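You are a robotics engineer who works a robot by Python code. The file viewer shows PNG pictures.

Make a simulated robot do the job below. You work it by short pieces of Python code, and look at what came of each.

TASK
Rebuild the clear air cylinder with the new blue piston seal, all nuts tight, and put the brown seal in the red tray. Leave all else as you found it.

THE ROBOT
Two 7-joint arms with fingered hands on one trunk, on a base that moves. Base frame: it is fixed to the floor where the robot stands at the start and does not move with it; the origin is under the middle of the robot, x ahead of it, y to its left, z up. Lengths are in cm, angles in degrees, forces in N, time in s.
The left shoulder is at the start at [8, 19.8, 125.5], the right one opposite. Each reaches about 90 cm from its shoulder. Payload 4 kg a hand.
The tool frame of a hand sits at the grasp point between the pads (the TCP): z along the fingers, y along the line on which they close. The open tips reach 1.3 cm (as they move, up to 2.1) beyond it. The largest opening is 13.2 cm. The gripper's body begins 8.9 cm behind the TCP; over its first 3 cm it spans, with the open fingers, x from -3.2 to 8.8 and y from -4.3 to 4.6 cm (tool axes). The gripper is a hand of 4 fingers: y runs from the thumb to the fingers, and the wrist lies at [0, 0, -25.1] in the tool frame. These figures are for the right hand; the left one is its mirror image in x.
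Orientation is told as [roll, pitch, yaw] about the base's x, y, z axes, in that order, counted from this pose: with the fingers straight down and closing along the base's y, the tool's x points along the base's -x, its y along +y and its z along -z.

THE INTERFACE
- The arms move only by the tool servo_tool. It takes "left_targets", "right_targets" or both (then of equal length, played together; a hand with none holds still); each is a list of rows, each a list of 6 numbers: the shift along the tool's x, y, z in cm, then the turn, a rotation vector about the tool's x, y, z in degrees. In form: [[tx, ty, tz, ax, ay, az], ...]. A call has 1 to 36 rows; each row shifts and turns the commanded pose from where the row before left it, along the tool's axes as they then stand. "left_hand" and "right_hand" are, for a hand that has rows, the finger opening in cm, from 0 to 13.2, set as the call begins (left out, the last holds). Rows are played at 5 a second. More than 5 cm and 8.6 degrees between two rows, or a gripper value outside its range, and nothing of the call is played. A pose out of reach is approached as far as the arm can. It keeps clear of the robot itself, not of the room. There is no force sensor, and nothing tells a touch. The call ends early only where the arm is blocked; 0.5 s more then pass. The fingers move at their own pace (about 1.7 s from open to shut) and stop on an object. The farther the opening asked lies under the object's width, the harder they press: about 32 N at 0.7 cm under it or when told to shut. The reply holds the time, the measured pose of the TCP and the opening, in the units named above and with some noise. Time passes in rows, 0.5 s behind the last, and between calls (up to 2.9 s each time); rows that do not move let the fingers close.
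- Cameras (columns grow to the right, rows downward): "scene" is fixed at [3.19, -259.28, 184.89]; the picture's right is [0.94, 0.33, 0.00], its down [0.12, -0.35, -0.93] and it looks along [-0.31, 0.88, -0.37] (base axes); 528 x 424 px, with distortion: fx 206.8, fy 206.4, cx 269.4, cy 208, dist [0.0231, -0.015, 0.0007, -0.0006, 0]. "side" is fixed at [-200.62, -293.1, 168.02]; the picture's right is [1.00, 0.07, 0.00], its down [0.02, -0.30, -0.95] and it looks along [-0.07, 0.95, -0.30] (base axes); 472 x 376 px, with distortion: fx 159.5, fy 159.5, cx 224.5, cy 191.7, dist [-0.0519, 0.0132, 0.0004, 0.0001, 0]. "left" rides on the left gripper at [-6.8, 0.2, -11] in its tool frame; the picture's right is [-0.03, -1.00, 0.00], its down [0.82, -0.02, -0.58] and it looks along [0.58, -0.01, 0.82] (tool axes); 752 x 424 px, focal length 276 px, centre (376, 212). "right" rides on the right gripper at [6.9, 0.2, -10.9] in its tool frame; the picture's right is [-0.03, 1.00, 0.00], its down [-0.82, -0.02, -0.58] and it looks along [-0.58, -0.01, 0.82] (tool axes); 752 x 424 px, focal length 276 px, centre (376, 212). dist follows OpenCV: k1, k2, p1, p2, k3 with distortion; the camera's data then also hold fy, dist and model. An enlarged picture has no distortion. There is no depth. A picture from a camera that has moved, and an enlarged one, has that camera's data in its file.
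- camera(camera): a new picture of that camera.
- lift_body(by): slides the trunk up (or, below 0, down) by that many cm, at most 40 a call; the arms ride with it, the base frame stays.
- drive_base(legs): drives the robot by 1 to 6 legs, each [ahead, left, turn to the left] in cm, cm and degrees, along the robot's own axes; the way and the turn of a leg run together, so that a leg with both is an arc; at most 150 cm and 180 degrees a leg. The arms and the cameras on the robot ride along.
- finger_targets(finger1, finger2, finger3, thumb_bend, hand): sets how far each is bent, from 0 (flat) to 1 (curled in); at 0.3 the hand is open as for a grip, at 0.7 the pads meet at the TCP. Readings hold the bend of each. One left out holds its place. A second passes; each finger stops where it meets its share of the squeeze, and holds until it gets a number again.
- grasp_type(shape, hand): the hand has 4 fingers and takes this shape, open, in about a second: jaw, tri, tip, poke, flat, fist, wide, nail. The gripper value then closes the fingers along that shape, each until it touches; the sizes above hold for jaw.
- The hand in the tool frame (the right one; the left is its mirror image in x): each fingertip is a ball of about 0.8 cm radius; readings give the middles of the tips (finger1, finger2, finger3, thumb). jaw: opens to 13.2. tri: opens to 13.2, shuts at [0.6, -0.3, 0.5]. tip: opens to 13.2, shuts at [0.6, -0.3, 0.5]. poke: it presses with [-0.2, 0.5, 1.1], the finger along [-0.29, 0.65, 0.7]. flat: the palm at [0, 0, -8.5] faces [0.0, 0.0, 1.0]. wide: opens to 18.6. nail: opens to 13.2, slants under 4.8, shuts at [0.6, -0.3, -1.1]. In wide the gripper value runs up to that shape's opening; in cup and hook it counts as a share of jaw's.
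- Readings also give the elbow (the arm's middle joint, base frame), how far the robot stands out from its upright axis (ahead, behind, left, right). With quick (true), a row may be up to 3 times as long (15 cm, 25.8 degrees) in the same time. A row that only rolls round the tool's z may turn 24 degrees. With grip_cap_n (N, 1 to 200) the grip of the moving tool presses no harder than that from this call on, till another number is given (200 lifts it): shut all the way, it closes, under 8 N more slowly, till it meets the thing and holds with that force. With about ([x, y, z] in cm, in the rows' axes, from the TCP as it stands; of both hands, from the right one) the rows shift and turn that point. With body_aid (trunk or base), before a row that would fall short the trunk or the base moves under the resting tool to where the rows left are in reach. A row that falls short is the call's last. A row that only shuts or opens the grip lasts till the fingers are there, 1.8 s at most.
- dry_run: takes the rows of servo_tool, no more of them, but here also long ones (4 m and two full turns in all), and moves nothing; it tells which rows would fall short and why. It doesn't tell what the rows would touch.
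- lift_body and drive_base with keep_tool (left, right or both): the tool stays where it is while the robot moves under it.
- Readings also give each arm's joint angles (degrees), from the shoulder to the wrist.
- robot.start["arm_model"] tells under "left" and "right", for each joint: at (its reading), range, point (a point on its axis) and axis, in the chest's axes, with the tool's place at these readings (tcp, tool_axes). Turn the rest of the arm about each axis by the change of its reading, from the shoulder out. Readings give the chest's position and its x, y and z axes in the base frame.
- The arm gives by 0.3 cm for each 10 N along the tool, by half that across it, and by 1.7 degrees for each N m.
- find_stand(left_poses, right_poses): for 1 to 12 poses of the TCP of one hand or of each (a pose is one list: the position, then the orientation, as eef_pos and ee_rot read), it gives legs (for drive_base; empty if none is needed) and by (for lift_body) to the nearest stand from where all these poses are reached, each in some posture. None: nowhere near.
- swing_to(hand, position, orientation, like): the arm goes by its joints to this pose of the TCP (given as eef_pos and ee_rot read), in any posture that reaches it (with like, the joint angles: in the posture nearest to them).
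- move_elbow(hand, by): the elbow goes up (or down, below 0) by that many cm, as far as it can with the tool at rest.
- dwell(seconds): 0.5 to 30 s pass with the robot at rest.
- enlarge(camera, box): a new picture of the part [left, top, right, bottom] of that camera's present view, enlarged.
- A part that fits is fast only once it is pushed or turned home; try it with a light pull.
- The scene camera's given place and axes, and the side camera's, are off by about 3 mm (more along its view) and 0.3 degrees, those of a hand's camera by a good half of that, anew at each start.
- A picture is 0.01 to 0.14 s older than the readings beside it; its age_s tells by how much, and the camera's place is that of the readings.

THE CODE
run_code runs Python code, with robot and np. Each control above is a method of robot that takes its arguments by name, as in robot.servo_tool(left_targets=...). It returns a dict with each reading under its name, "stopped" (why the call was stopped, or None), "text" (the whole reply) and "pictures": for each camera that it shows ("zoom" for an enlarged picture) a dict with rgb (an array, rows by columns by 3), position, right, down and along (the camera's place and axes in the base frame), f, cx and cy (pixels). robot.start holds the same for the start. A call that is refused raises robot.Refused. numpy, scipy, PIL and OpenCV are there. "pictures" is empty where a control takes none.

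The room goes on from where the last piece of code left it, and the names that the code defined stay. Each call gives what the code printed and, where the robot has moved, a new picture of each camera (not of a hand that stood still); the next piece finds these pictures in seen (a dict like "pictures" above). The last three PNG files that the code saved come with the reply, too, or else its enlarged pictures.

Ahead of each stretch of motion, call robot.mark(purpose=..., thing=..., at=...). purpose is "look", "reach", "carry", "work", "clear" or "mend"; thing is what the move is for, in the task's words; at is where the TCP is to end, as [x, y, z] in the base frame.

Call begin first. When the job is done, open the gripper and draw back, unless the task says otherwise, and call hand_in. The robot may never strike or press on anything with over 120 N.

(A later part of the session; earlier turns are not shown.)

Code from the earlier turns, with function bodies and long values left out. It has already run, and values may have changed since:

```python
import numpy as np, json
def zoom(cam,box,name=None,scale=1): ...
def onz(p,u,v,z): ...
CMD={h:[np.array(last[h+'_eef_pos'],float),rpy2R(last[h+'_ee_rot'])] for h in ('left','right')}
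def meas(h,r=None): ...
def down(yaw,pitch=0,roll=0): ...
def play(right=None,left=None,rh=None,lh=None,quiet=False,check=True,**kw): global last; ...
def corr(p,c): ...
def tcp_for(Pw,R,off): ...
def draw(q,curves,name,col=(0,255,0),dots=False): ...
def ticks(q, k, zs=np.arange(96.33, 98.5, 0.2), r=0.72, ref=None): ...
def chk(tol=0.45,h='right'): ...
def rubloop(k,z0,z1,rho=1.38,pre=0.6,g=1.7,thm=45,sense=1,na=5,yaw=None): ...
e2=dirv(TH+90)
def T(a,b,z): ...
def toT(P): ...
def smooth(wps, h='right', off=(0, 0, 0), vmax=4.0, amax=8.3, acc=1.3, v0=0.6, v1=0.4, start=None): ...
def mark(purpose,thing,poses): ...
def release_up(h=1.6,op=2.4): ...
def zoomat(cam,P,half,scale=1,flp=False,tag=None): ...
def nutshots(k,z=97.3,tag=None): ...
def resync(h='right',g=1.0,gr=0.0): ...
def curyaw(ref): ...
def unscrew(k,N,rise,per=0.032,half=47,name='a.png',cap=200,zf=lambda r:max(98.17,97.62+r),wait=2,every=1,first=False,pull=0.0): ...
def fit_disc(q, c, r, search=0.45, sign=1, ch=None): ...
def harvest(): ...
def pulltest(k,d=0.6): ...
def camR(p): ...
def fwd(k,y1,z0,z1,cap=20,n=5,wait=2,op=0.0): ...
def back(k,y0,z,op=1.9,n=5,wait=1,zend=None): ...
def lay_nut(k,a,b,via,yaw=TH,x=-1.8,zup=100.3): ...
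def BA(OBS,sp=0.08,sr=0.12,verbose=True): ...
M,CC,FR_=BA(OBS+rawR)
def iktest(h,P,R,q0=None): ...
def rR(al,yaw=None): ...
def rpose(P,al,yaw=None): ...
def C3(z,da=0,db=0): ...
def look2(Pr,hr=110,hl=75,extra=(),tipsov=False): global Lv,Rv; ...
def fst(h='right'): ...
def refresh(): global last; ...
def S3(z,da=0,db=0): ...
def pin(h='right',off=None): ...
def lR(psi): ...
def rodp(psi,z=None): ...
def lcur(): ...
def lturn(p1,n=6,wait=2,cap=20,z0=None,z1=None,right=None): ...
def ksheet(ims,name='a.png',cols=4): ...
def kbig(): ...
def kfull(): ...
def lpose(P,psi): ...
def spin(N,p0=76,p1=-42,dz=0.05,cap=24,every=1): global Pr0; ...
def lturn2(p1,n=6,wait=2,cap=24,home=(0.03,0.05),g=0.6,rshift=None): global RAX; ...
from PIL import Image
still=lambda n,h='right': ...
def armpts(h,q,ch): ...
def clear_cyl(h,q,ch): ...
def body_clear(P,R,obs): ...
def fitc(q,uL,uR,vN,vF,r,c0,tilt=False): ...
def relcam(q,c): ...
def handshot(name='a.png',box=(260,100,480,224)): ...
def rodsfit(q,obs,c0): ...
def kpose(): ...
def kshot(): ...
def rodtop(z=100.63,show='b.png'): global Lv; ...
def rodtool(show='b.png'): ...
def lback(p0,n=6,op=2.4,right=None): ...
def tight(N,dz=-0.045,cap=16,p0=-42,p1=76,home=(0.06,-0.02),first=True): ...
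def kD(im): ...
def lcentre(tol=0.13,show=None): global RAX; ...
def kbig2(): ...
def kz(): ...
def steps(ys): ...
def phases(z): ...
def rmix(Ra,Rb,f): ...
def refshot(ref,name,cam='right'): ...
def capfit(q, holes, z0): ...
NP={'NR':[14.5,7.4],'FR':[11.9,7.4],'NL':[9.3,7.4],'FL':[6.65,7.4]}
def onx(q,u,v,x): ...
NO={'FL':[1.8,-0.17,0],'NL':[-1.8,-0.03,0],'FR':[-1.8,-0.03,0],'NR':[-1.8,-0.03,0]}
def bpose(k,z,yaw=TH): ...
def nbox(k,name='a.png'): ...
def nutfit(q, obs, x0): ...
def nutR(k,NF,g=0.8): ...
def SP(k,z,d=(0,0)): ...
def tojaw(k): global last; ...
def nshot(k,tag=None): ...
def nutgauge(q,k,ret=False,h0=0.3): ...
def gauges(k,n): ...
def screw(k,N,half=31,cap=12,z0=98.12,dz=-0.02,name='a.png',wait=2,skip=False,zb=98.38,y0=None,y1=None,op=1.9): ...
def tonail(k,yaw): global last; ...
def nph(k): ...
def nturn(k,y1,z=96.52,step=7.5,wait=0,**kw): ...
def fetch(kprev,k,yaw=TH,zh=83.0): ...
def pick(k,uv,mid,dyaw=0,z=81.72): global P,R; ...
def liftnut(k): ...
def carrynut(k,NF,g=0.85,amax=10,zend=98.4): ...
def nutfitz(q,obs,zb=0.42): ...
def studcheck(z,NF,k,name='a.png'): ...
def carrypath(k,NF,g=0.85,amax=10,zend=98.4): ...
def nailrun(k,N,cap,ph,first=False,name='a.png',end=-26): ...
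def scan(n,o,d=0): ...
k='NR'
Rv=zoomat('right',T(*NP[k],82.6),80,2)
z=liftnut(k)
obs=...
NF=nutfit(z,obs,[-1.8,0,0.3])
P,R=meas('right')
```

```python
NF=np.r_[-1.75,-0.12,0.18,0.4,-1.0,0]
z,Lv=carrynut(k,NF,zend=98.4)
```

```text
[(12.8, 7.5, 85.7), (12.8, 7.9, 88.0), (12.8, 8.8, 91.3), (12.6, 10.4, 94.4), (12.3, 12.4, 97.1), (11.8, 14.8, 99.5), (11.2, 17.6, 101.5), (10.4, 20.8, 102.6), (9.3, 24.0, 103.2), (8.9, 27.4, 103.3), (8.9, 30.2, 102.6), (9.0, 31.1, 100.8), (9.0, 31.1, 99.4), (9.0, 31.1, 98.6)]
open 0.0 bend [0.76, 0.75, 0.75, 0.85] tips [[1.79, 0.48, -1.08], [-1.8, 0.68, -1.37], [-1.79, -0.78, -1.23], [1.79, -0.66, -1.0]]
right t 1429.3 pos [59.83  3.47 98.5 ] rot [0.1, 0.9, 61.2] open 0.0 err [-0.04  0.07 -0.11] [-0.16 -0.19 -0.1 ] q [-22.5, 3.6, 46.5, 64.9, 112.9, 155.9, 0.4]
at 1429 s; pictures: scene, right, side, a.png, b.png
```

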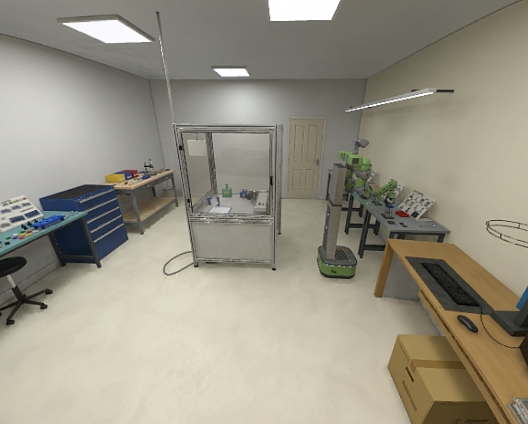

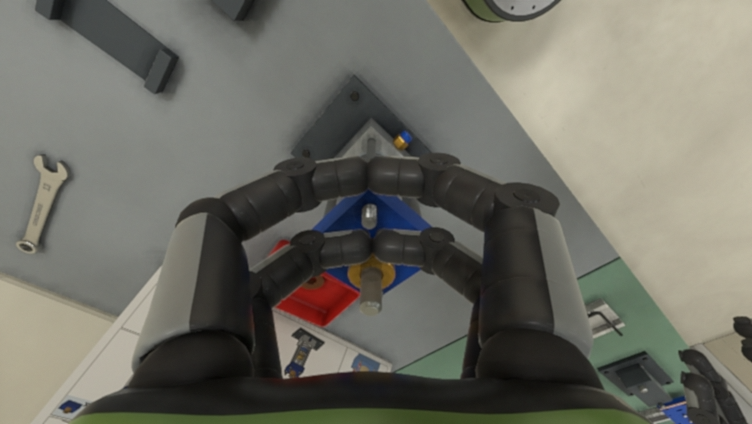

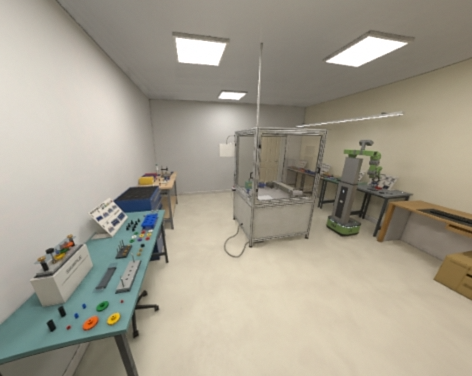

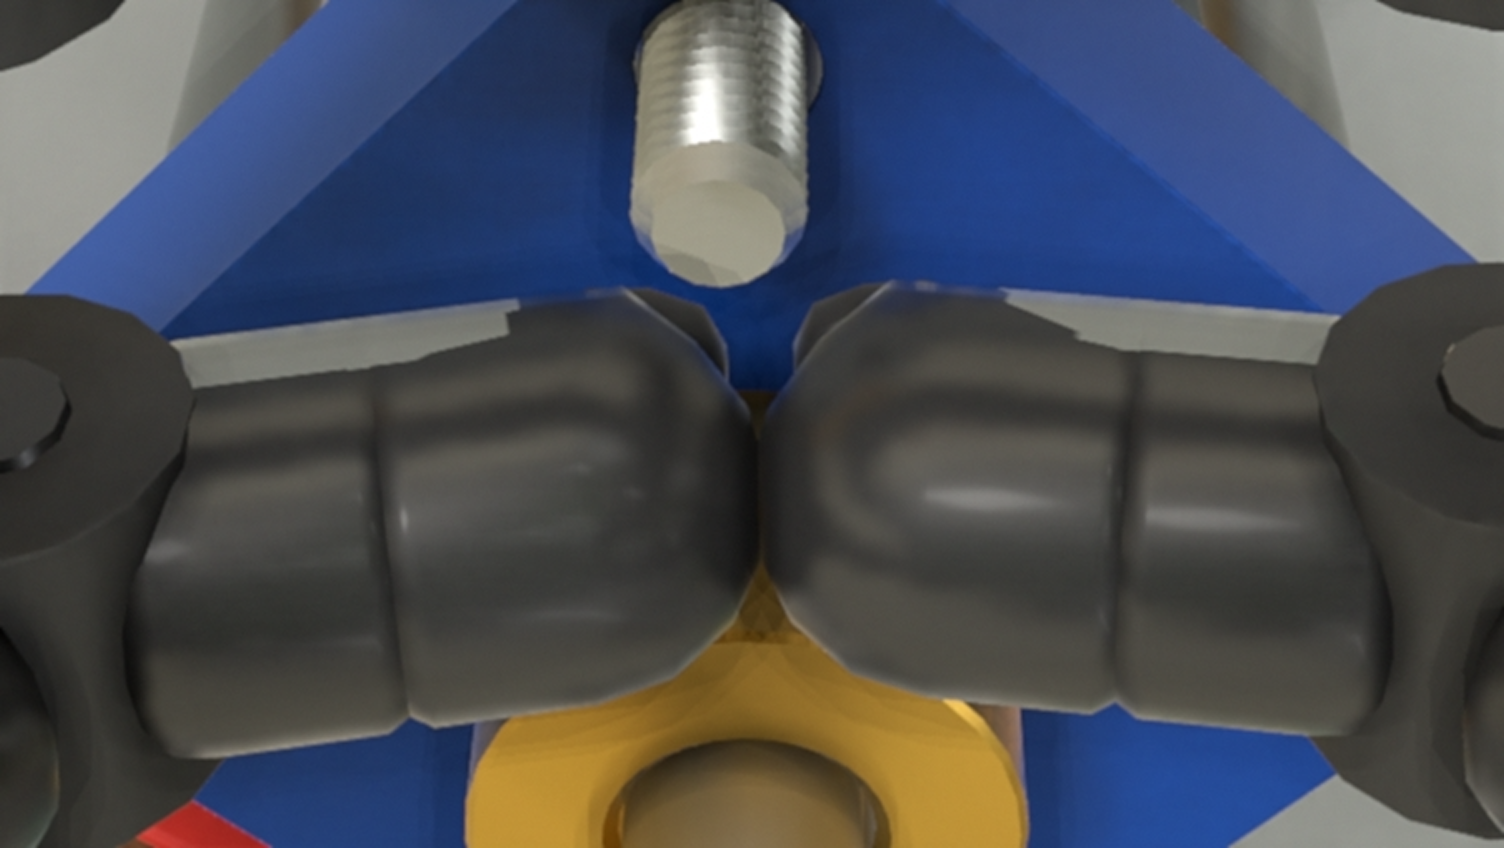

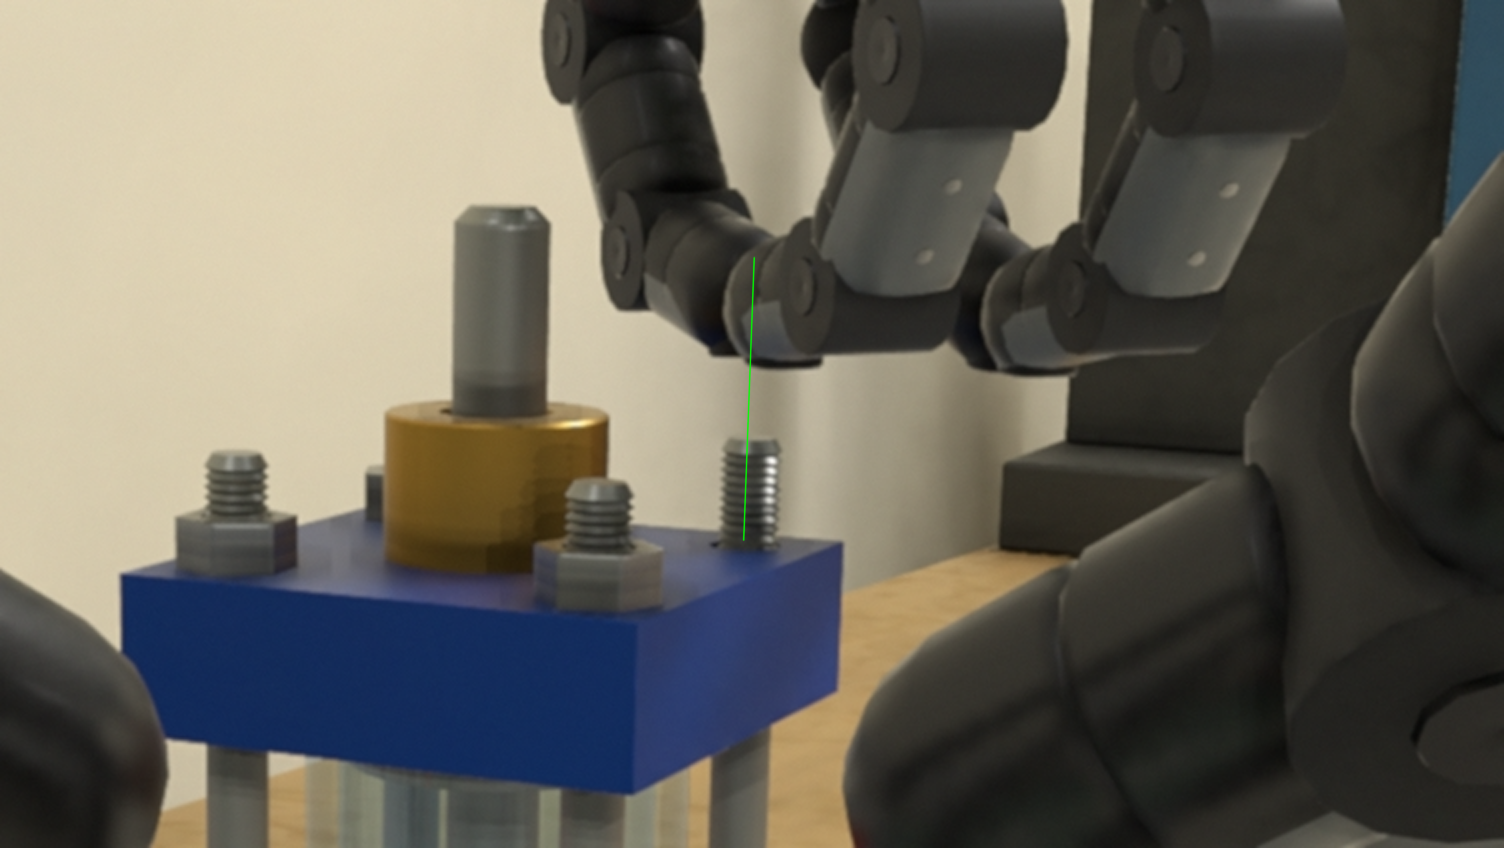

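```python
p=robot.camera(camera='left')['pictures']['left']; Image.fromarray(p['rgb'][::-1,::-1]).save('a.png')
r1=corr(zoom('right',[0,0,376,212],'b.png',2),CC['right'])
r2=corr(zoom('right',[376,0,752,212],'c.png',2),CC['right'])
```

```text
at 1429 s; pictures: a.png, b.png, c.png
```

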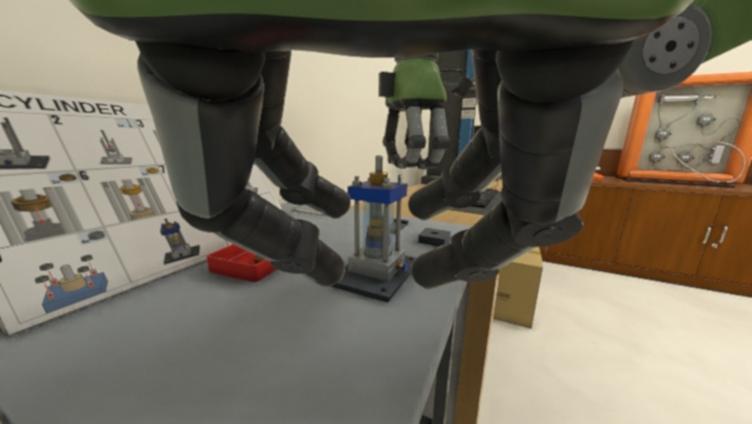

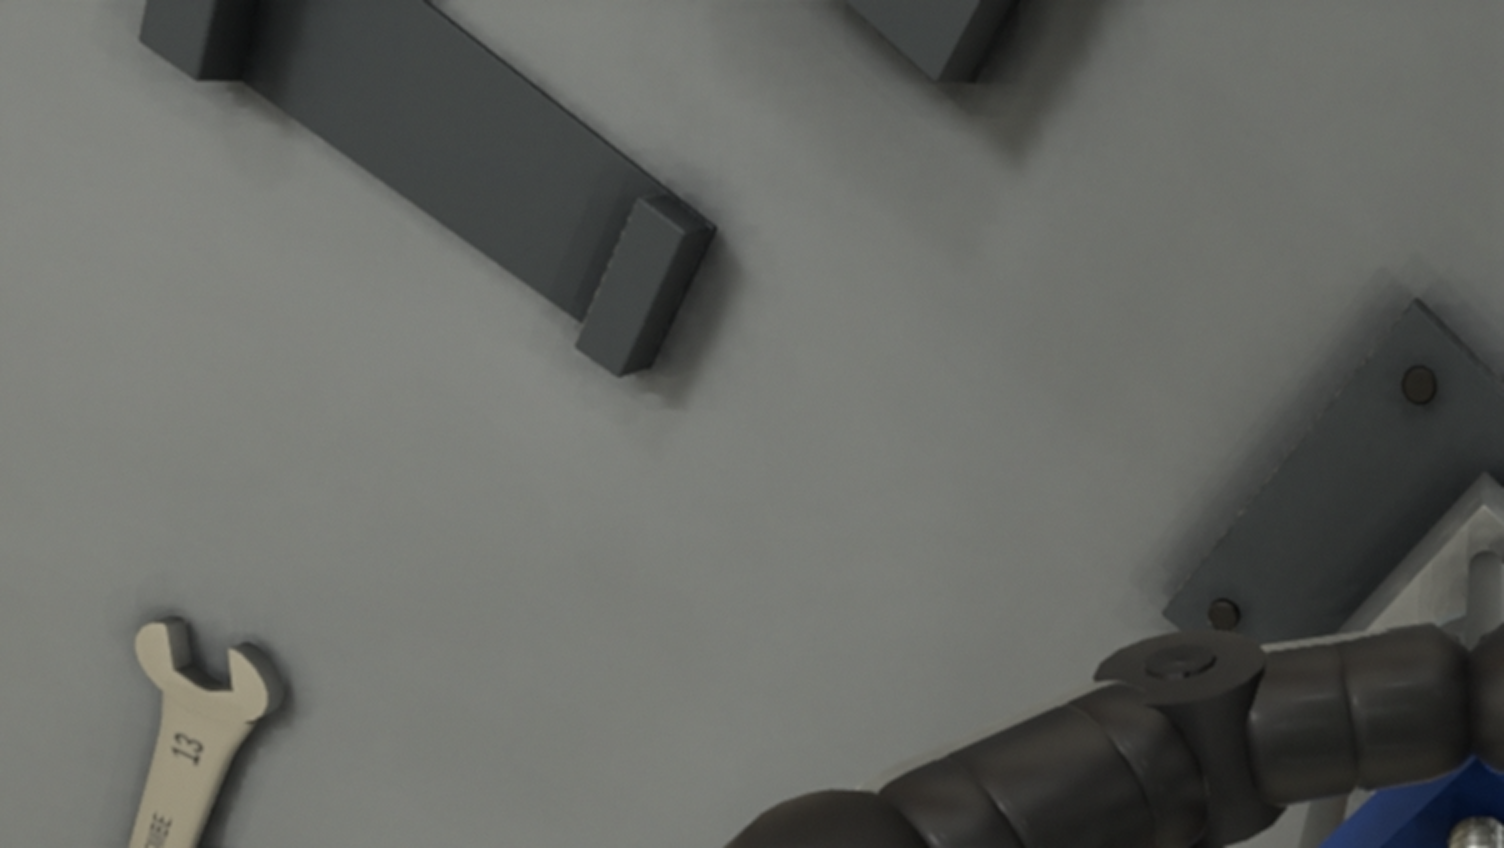

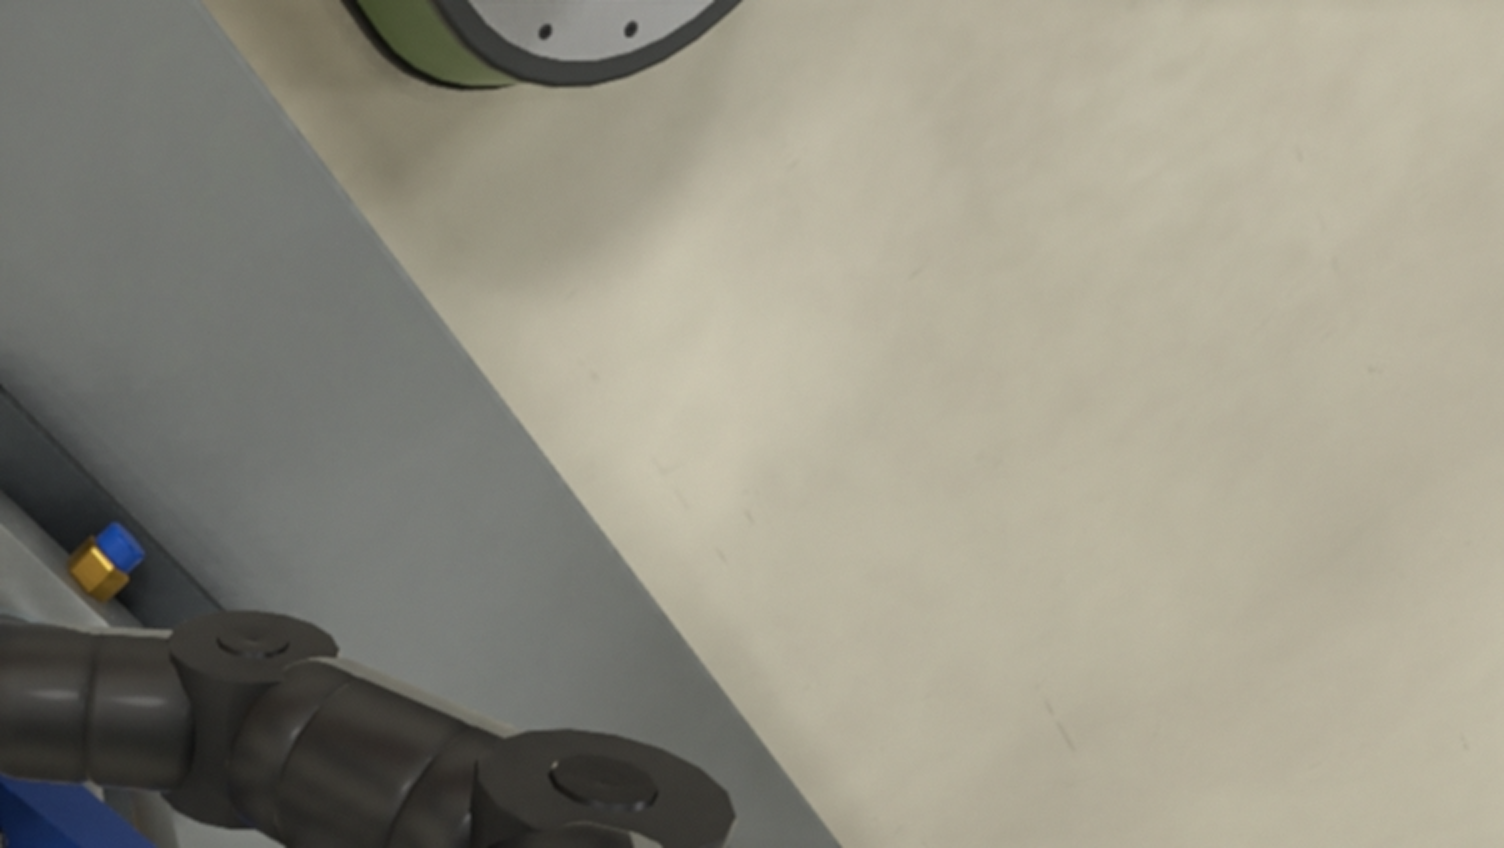

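```python
l1=zoomat('left',T(12,12,82),63,2,True); draw(l1,[],'a.png')
l2=zoomat('left',T(12,34,83),70,2,True); draw(l2,[],'b.png')
s=robot.camera(camera='scene')['pictures']['scene']
print({kk:(v if kk!='rgb' else None) for kk,v in s.items()})
sc=zoom('scene',[372,185,460,255],'c.png',3)
```

```text
{'position': array([   3.19, -259.28,  184.89]), 'right': array([0.94, 0.33, 0.  ]), 'down': array([ 0.12, -0.35, -0.93]), 'along': array([-0.31,  0.88, -0.37]), 'f': 206.8, 'cx': 269.4, 'cy': 208.0, 'fy': 206.4, 'dist': array([ 0.02, -0.01,  0.  , -0.  ,  0.  ]), 'model': 'radial', 'age_s': 0.11, 'rgb': None}
at 1429 s; pictures: a.png, b.png, c.png
```

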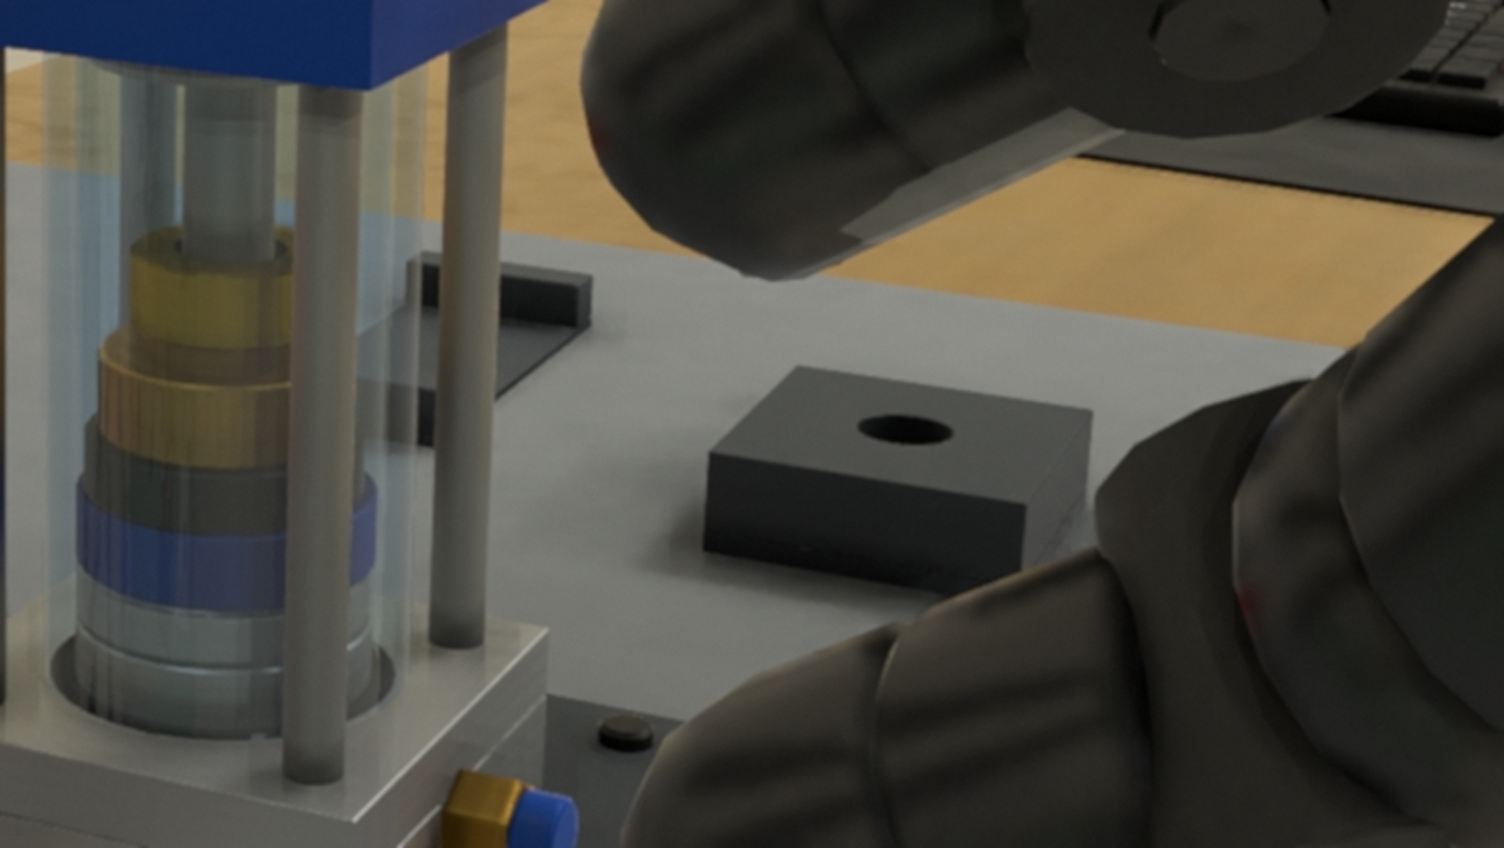

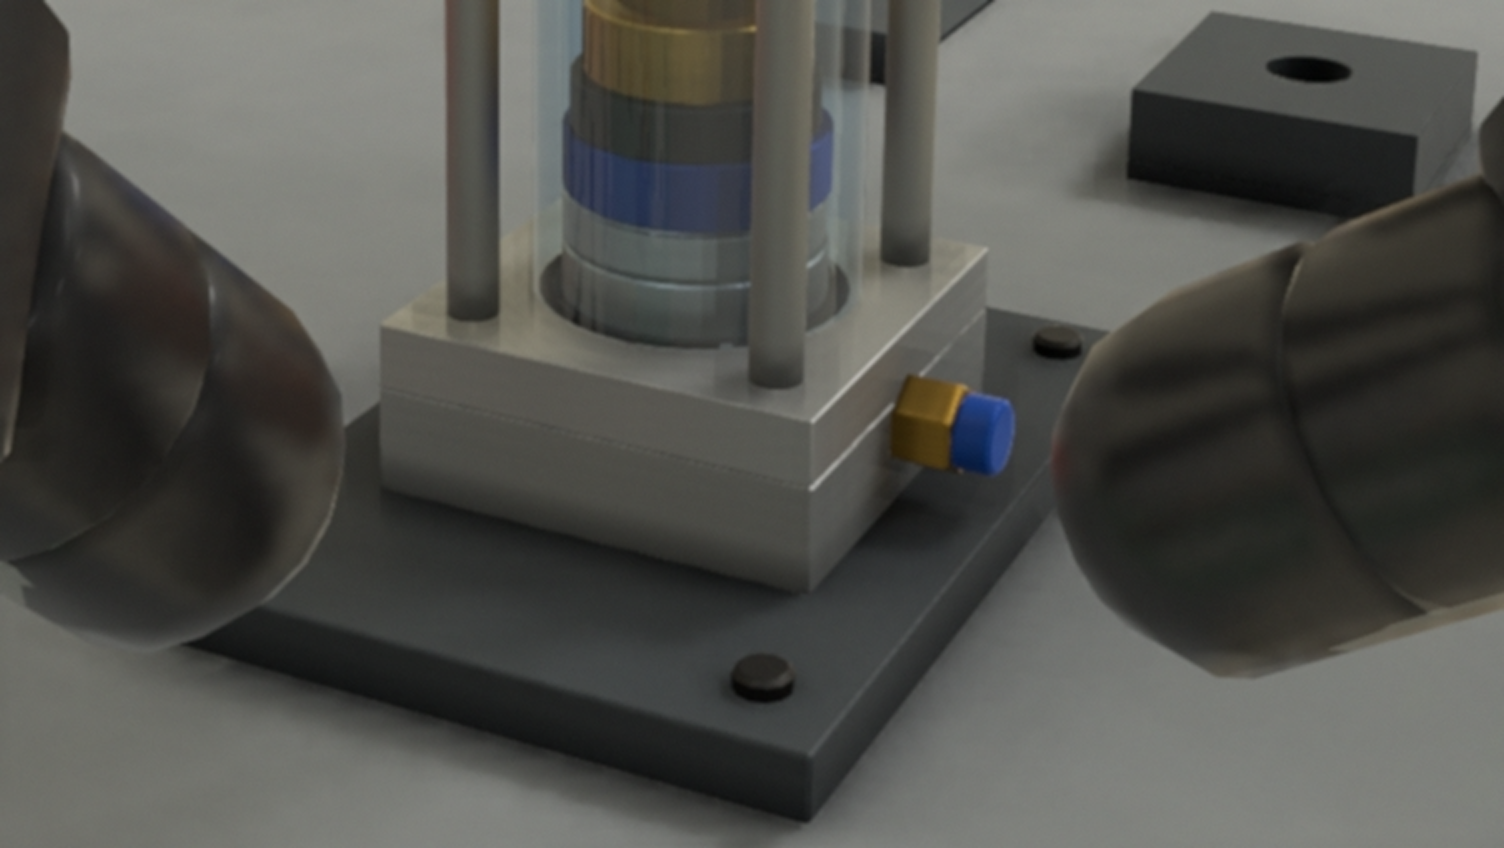

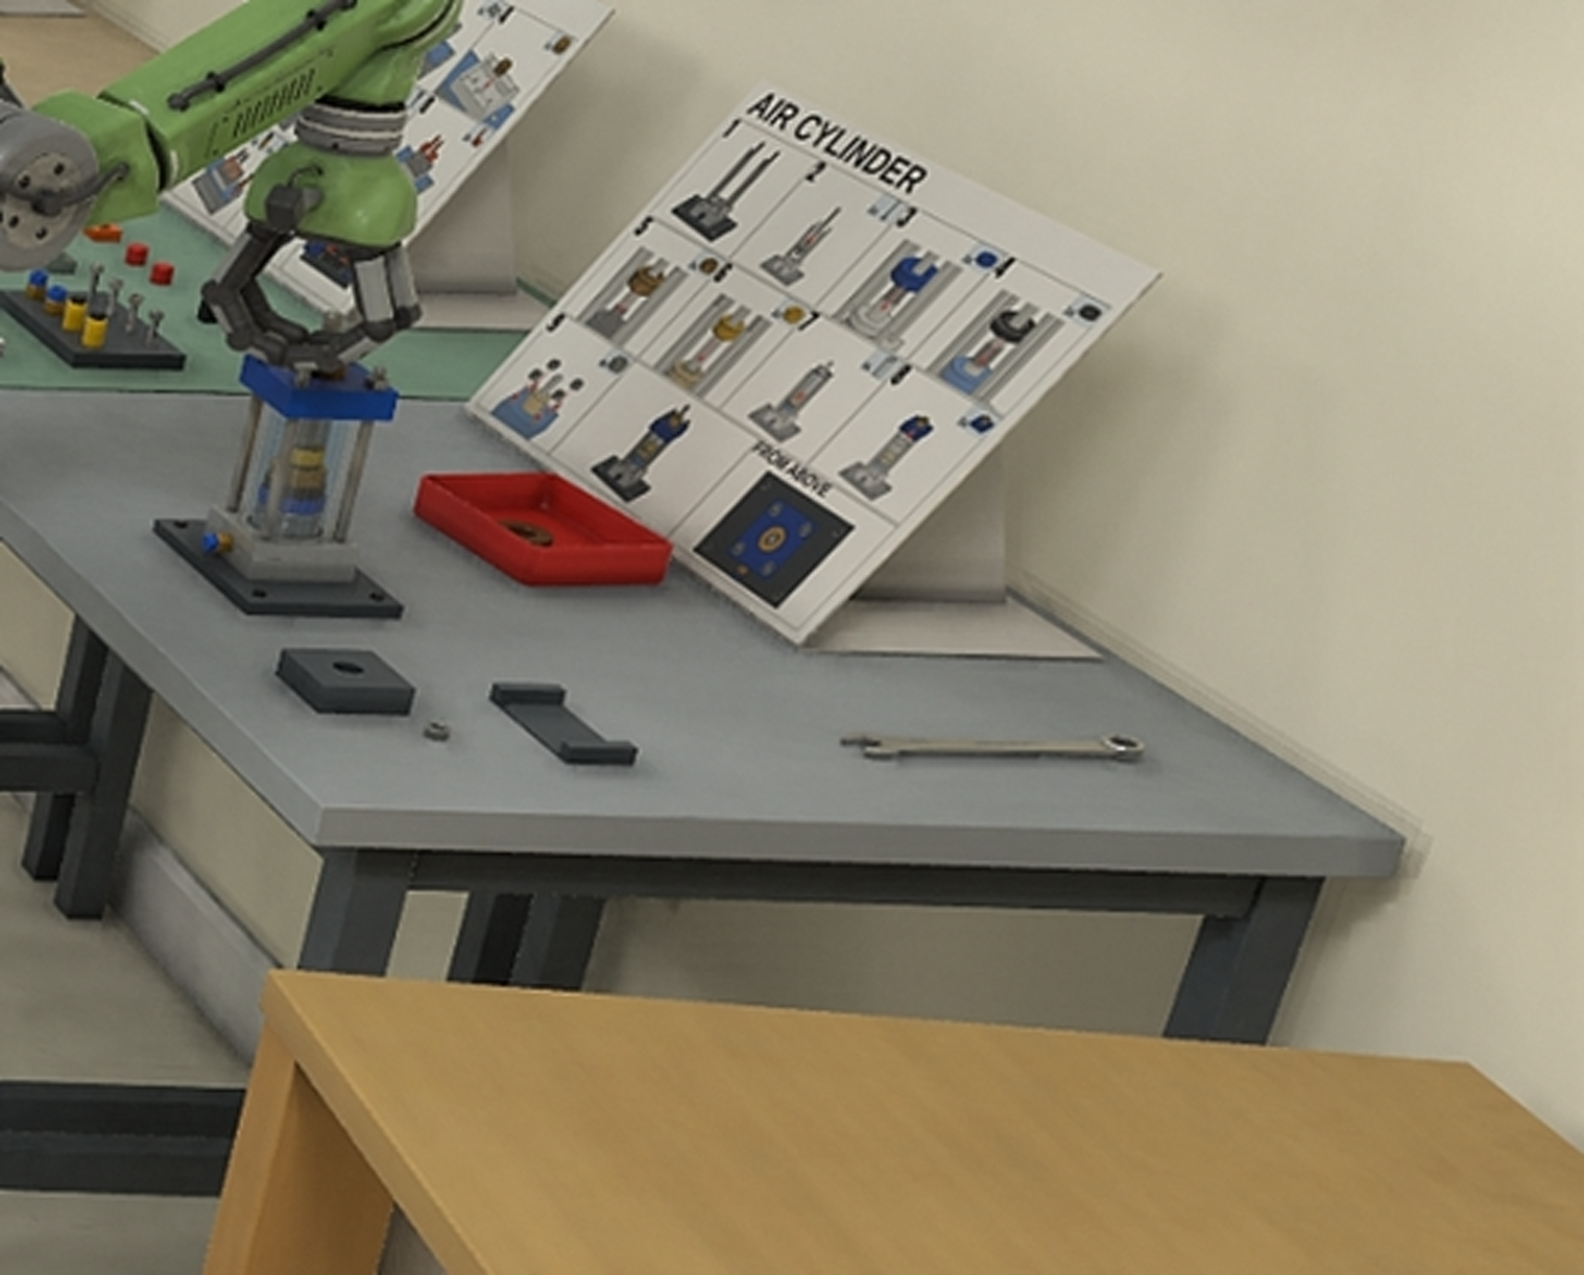

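```python
sc2=zoom('scene',[390,218,410,230],'a.png',2)
q=corr(sc,CC['scene']) if 'scene' in CC else sc
for n,uv,h in (('nut',(436,728),82.2),('block near-right bottom',(410,713),81.68),('block near-left bottom',(313,711),81.68),('block hole',(348,667),83.6),('cradle near-left bottom',(568,762),81.68),('cradle near-right',(635,764),81.68)):
    print(n,toT(onz(q,*uv,h)).round(2))
print('block corners by the hand camera', toT(onz(r1,978,83,81.68)).round(2), toT(onz(r1,937,79,83.6)).round(2),'cradle',toT(onz(r1,245,80,82.0)).round(2),toT(onz(r1,716,228,81.9)).round(2))
```

```text
nut [10.13  9.15 82.2 ]
block near-right bottom [10.25 12.3  81.68]
block near-left bottom [ 4.36 12.27 81.68]
block hole [ 7.26 14.75 83.6 ]
cradle near-left bottom [16.39  5.91 81.68]
cradle near-right [20.29  5.85 81.68]
block corners by the hand camera [10.9  18.43 81.68] [10.88 18.37 83.6 ] cradle [21.01  7.66 82.  ] [17.14 15.62 81.9 ]
at 1429 s; pictures: a.png
```

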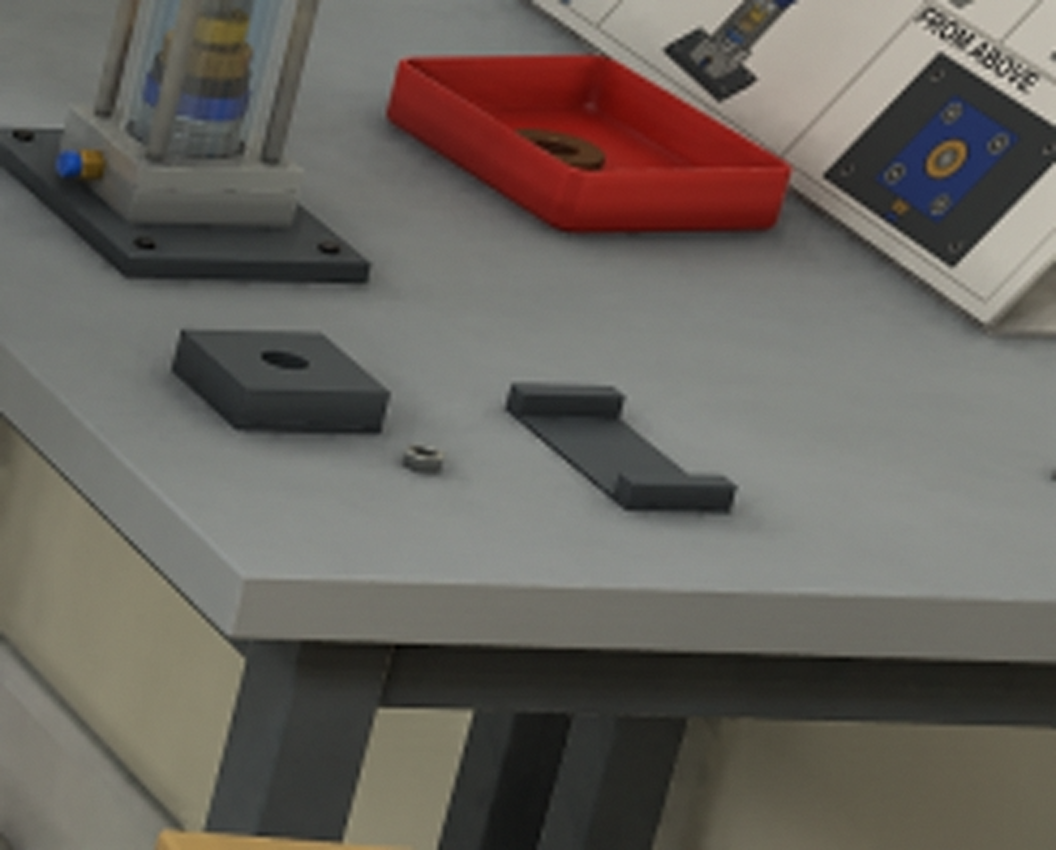

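```python
NP['NR']=[11.0,9.95]; k='NR'
P,R=CMD['right']; off=NO[k]; Q=P+R@off; RN=down(106.3)
pr=smooth([(np.r_[Q[:2],100.3]-e2*0.8,R),(T(10.6,22,100),rmix(R,RN,.45)),(T(11,12,93),rmix(R,RN,.92)),(T(*NP[k],87.5),RN),(T(*NP[k],84.3),RN)],off=off,amax=8)
print([tuple(toT(P).round(1).tolist()) for P,R in pr])
robot.mark(purpose='mend',thing='nut',at=[round(float(v),2) for v in bpose(k,81.7,106.3)[0]])
play(right=pr,rh=2.2,quiet=True); fst()
Rv=zoomat('right',T(*NP[k],82.6),90,2); draw(Rv,[],'a.png')
```

```text
[(9.0, 30.8, 99.8), (9.1, 29.1, 100.3), (9.4, 25.5, 100.2), (9.7, 21.6, 100.1), (10.1, 17.8, 99.4), (10.4, 14.4, 97.4), (10.7, 11.6, 94.8), (10.9, 9.4, 91.7), (10.9, 8.3, 88.9), (11.0, 8.1, 86.6), (11.0, 8.1, 85.1), (11.0, 8.1, 84.3)]
open 2.14 bend [0.69, 0.69, 0.69, 0.53] tips [[1.8, 1.93, -1.05], [-1.81, 1.91, -1.09], [-1.77, -1.85, -1.08], [1.78, -1.86, -1.09]]
right t 1432.7 pos [ 68.29 -18.1   84.22] rot [-0.1, 0.0, 106.3] open 2.14 err [ 0.05 -0.   -0.08] [ 0.03 -0.1  -0.  ] q [7.5, 1.2, 37.2, 54.7, 142.6, 113.5, -45.1]
at 1433 s; pictures: scene, right, side, a.png
```

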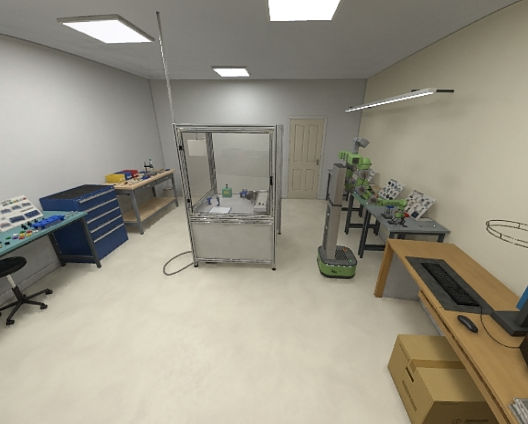

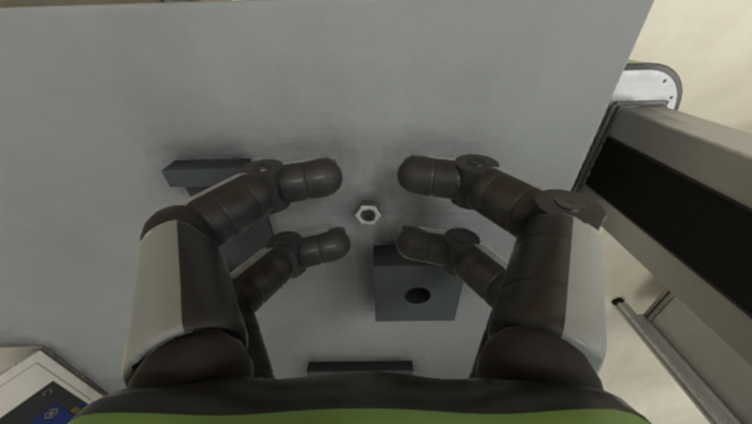

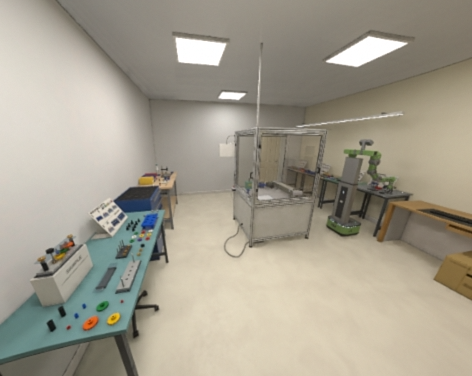

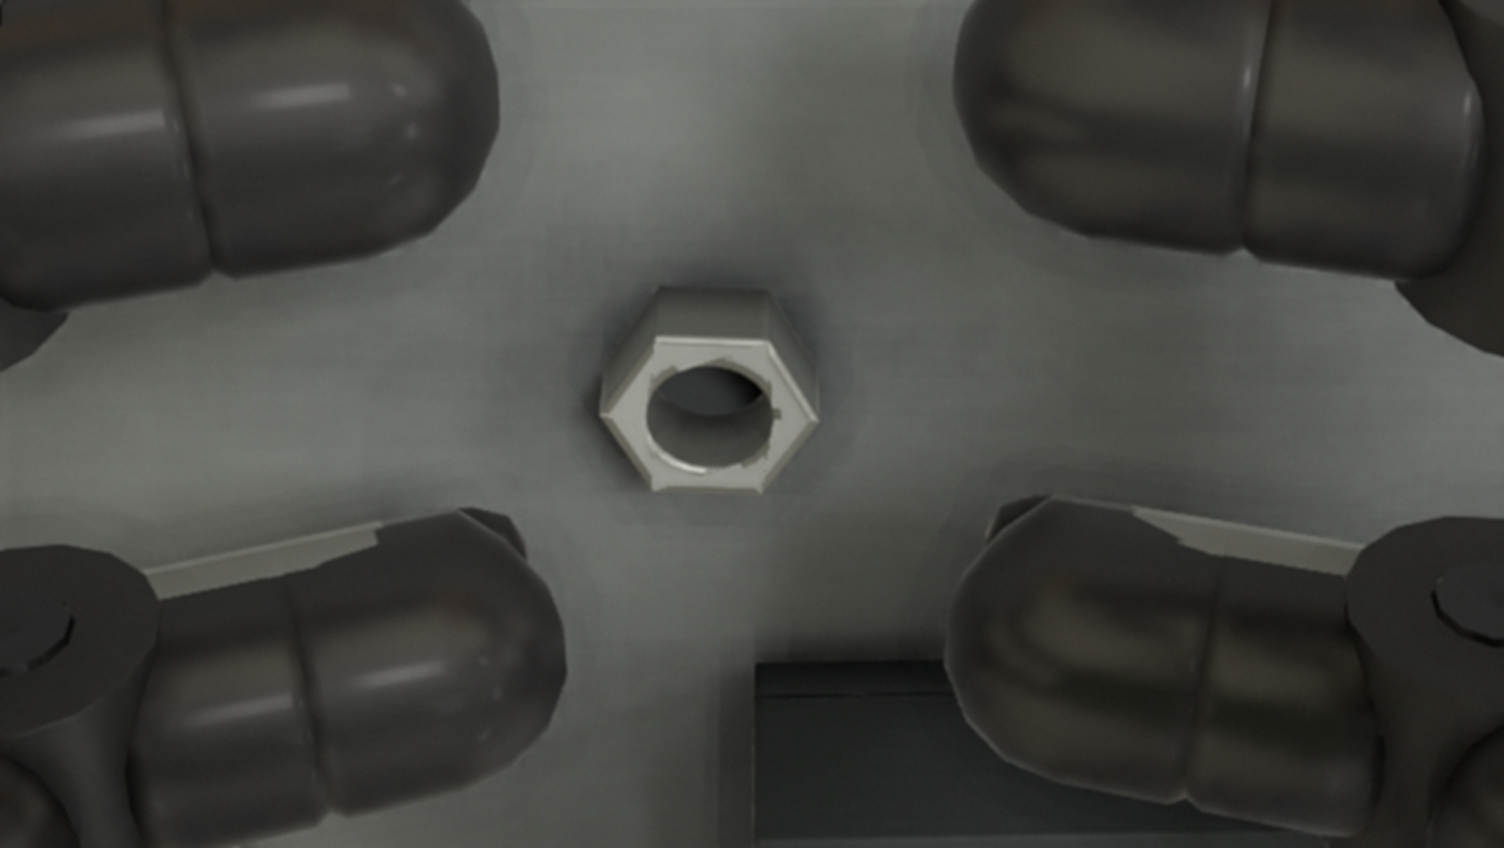

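```python
V=np.array([toT(onz(Rv,*uv,82.3)) for uv in ((657,337),(770,340),(819,420),(762,492),(653,490),(600,414))])
N=V.mean(0); ang=[(np.degrees(np.arctan2(*(v-N)[1::-1]))+16.3) for v in V]; print(N.round(2),np.round(ang,1),np.round(np.array(ang)%60,1), np.linalg.norm(V-N,axis=1).round(2))
print('block',toT(onz(Rv,756,662,81.68)).round(2),toT(onz(Rv,756,696,83.6)).round(2),toT(onz(Rv,940,660,81.68)).round(2))
w=corr(zoom('right',[140,130,300,220],'b.png',2),CC['right'])
```

```text
[11.31 10.06 82.3 ] [ -47.6 -108.2  192.6  133.1   71.8   13. ] [12.4 11.8 12.6 13.1 11.8 13. ] [0.74 0.75 0.74 0.73 0.75 0.75]
block [11.09 12.85 81.68] [11.03 11.43 83.6 ] [ 9.68 12.87 81.68]
at 1433 s; pictures: b.png
```

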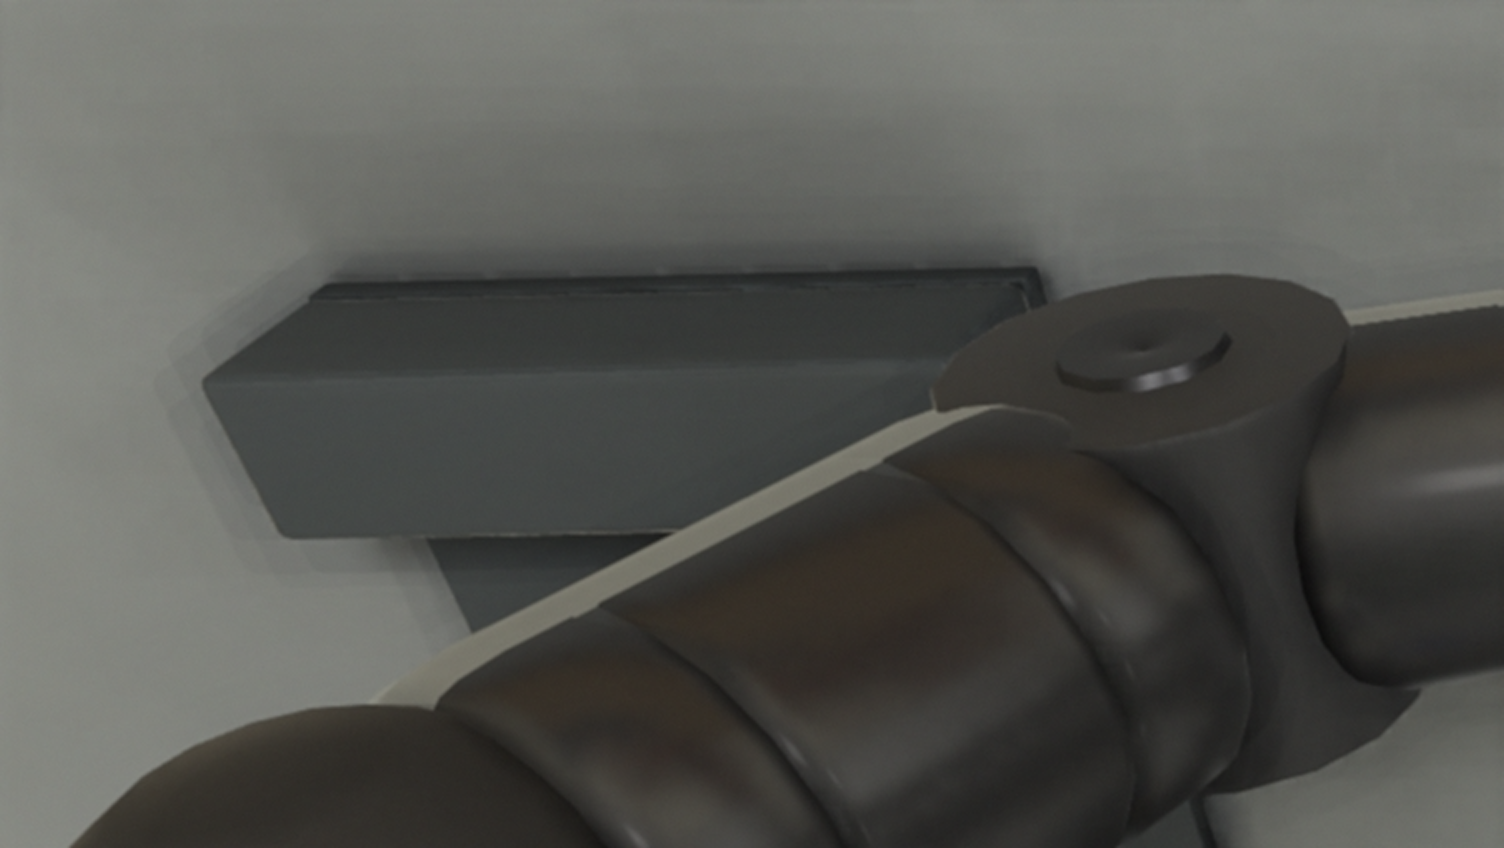

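```python
c0=toT(onz(w,1035,268,81.68)); c1=toT(onz(w,328,284,81.68)); print(c0.round(2),c1.round(2))
for h in (82.6,82.8,83.0,83.2): print(h,toT(onz(w,204,383,h)).round(2),toT(onz(w,283,537,h)).round(2))
print('plate top',toT(onz(w,1027,284,81.88)).round(2))
for yaw in (132.4,135,137,139):
    Rn=down(yaw); Pt=tcp_for(T(N[0],N[1],81.7),Rn,NO[k])
    for nm,pt in (('cradle',T(c0[0],7.8,82.5)),('block',T(11.09,12.86,83.6))): print(yaw,nm,(Rn.T@(pt-Pt)).round(2))
```

```text
[17.29  6.69 81.68] [21.22  6.68 81.68]
82.6 [21.39  6.82 82.6 ] [21.4   7.75 82.6 ]
82.8 [21.22  6.72 82.8 ] [21.23  7.64 82.8 ]
83.0 [21.04  6.63 83.  ] [21.05  7.53 83.  ]
83.2 [20.87  6.53 83.2 ] [20.88  7.42 83.2 ]
plate top [17.26  6.69 81.88]
132.4 cradle [ 2.86 -4.4  -0.8 ]
132.4 block [-4.41 -1.06 -1.9 ]
135 cradle [ 3.06 -4.19 -0.8 ]
135 block [-4.36 -1.18 -1.9 ]
137 cradle [ 3.2  -4.01 -0.8 ]
137 block [-4.32 -1.27 -1.9 ]
139 cradle [ 3.33 -3.84 -0.8 ]
139 block [-4.27 -1.36 -1.9 ]
at 1433 s; pictures: none, as the robot has not moved
```

```python
NP['NR']=[float(N[0]),float(N[1])]
Pc,Rc=CMD['right']; Q=Pc+Rc@np.array(NO[k]); RN=down(135); Q1=T(*NP[k],82.9)
ps=[(tcp_for(Q+(Q1-Q)*g,rmix(Rc,RN,f),NO[k]),rmix(Rc,RN,f)) for f,g in ((.2,.1),(.48,.3),(.76,.55),(.95,.82),(1,1))]
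play(right=ps,rh=2.1,quiet=True); fst()
Rv=zoomat('right',T(*NP[k],82.6),80,2); draw(Rv,[],'a.png')
```

```text
open 2.17 bend [0.69, 0.69, 0.69, 0.54] tips [[1.8, 1.93, -1.05], [-1.81, 1.91, -1.09], [-1.77, -1.85, -1.08], [1.85, -1.89, -1.06]]
right t 1434.0 pos [ 69.24 -17.53  82.84] rot [0.3, 0.0, 135.0] open 2.17 err [-0.04 -0.07 -0.06] [-0.21  0.21  0.  ] q [6.8, 4.3, 35.8, 49.3, 145.0, 108.7, -70.7]
at 1434 s; pictures: scene, right, side, a.png
```

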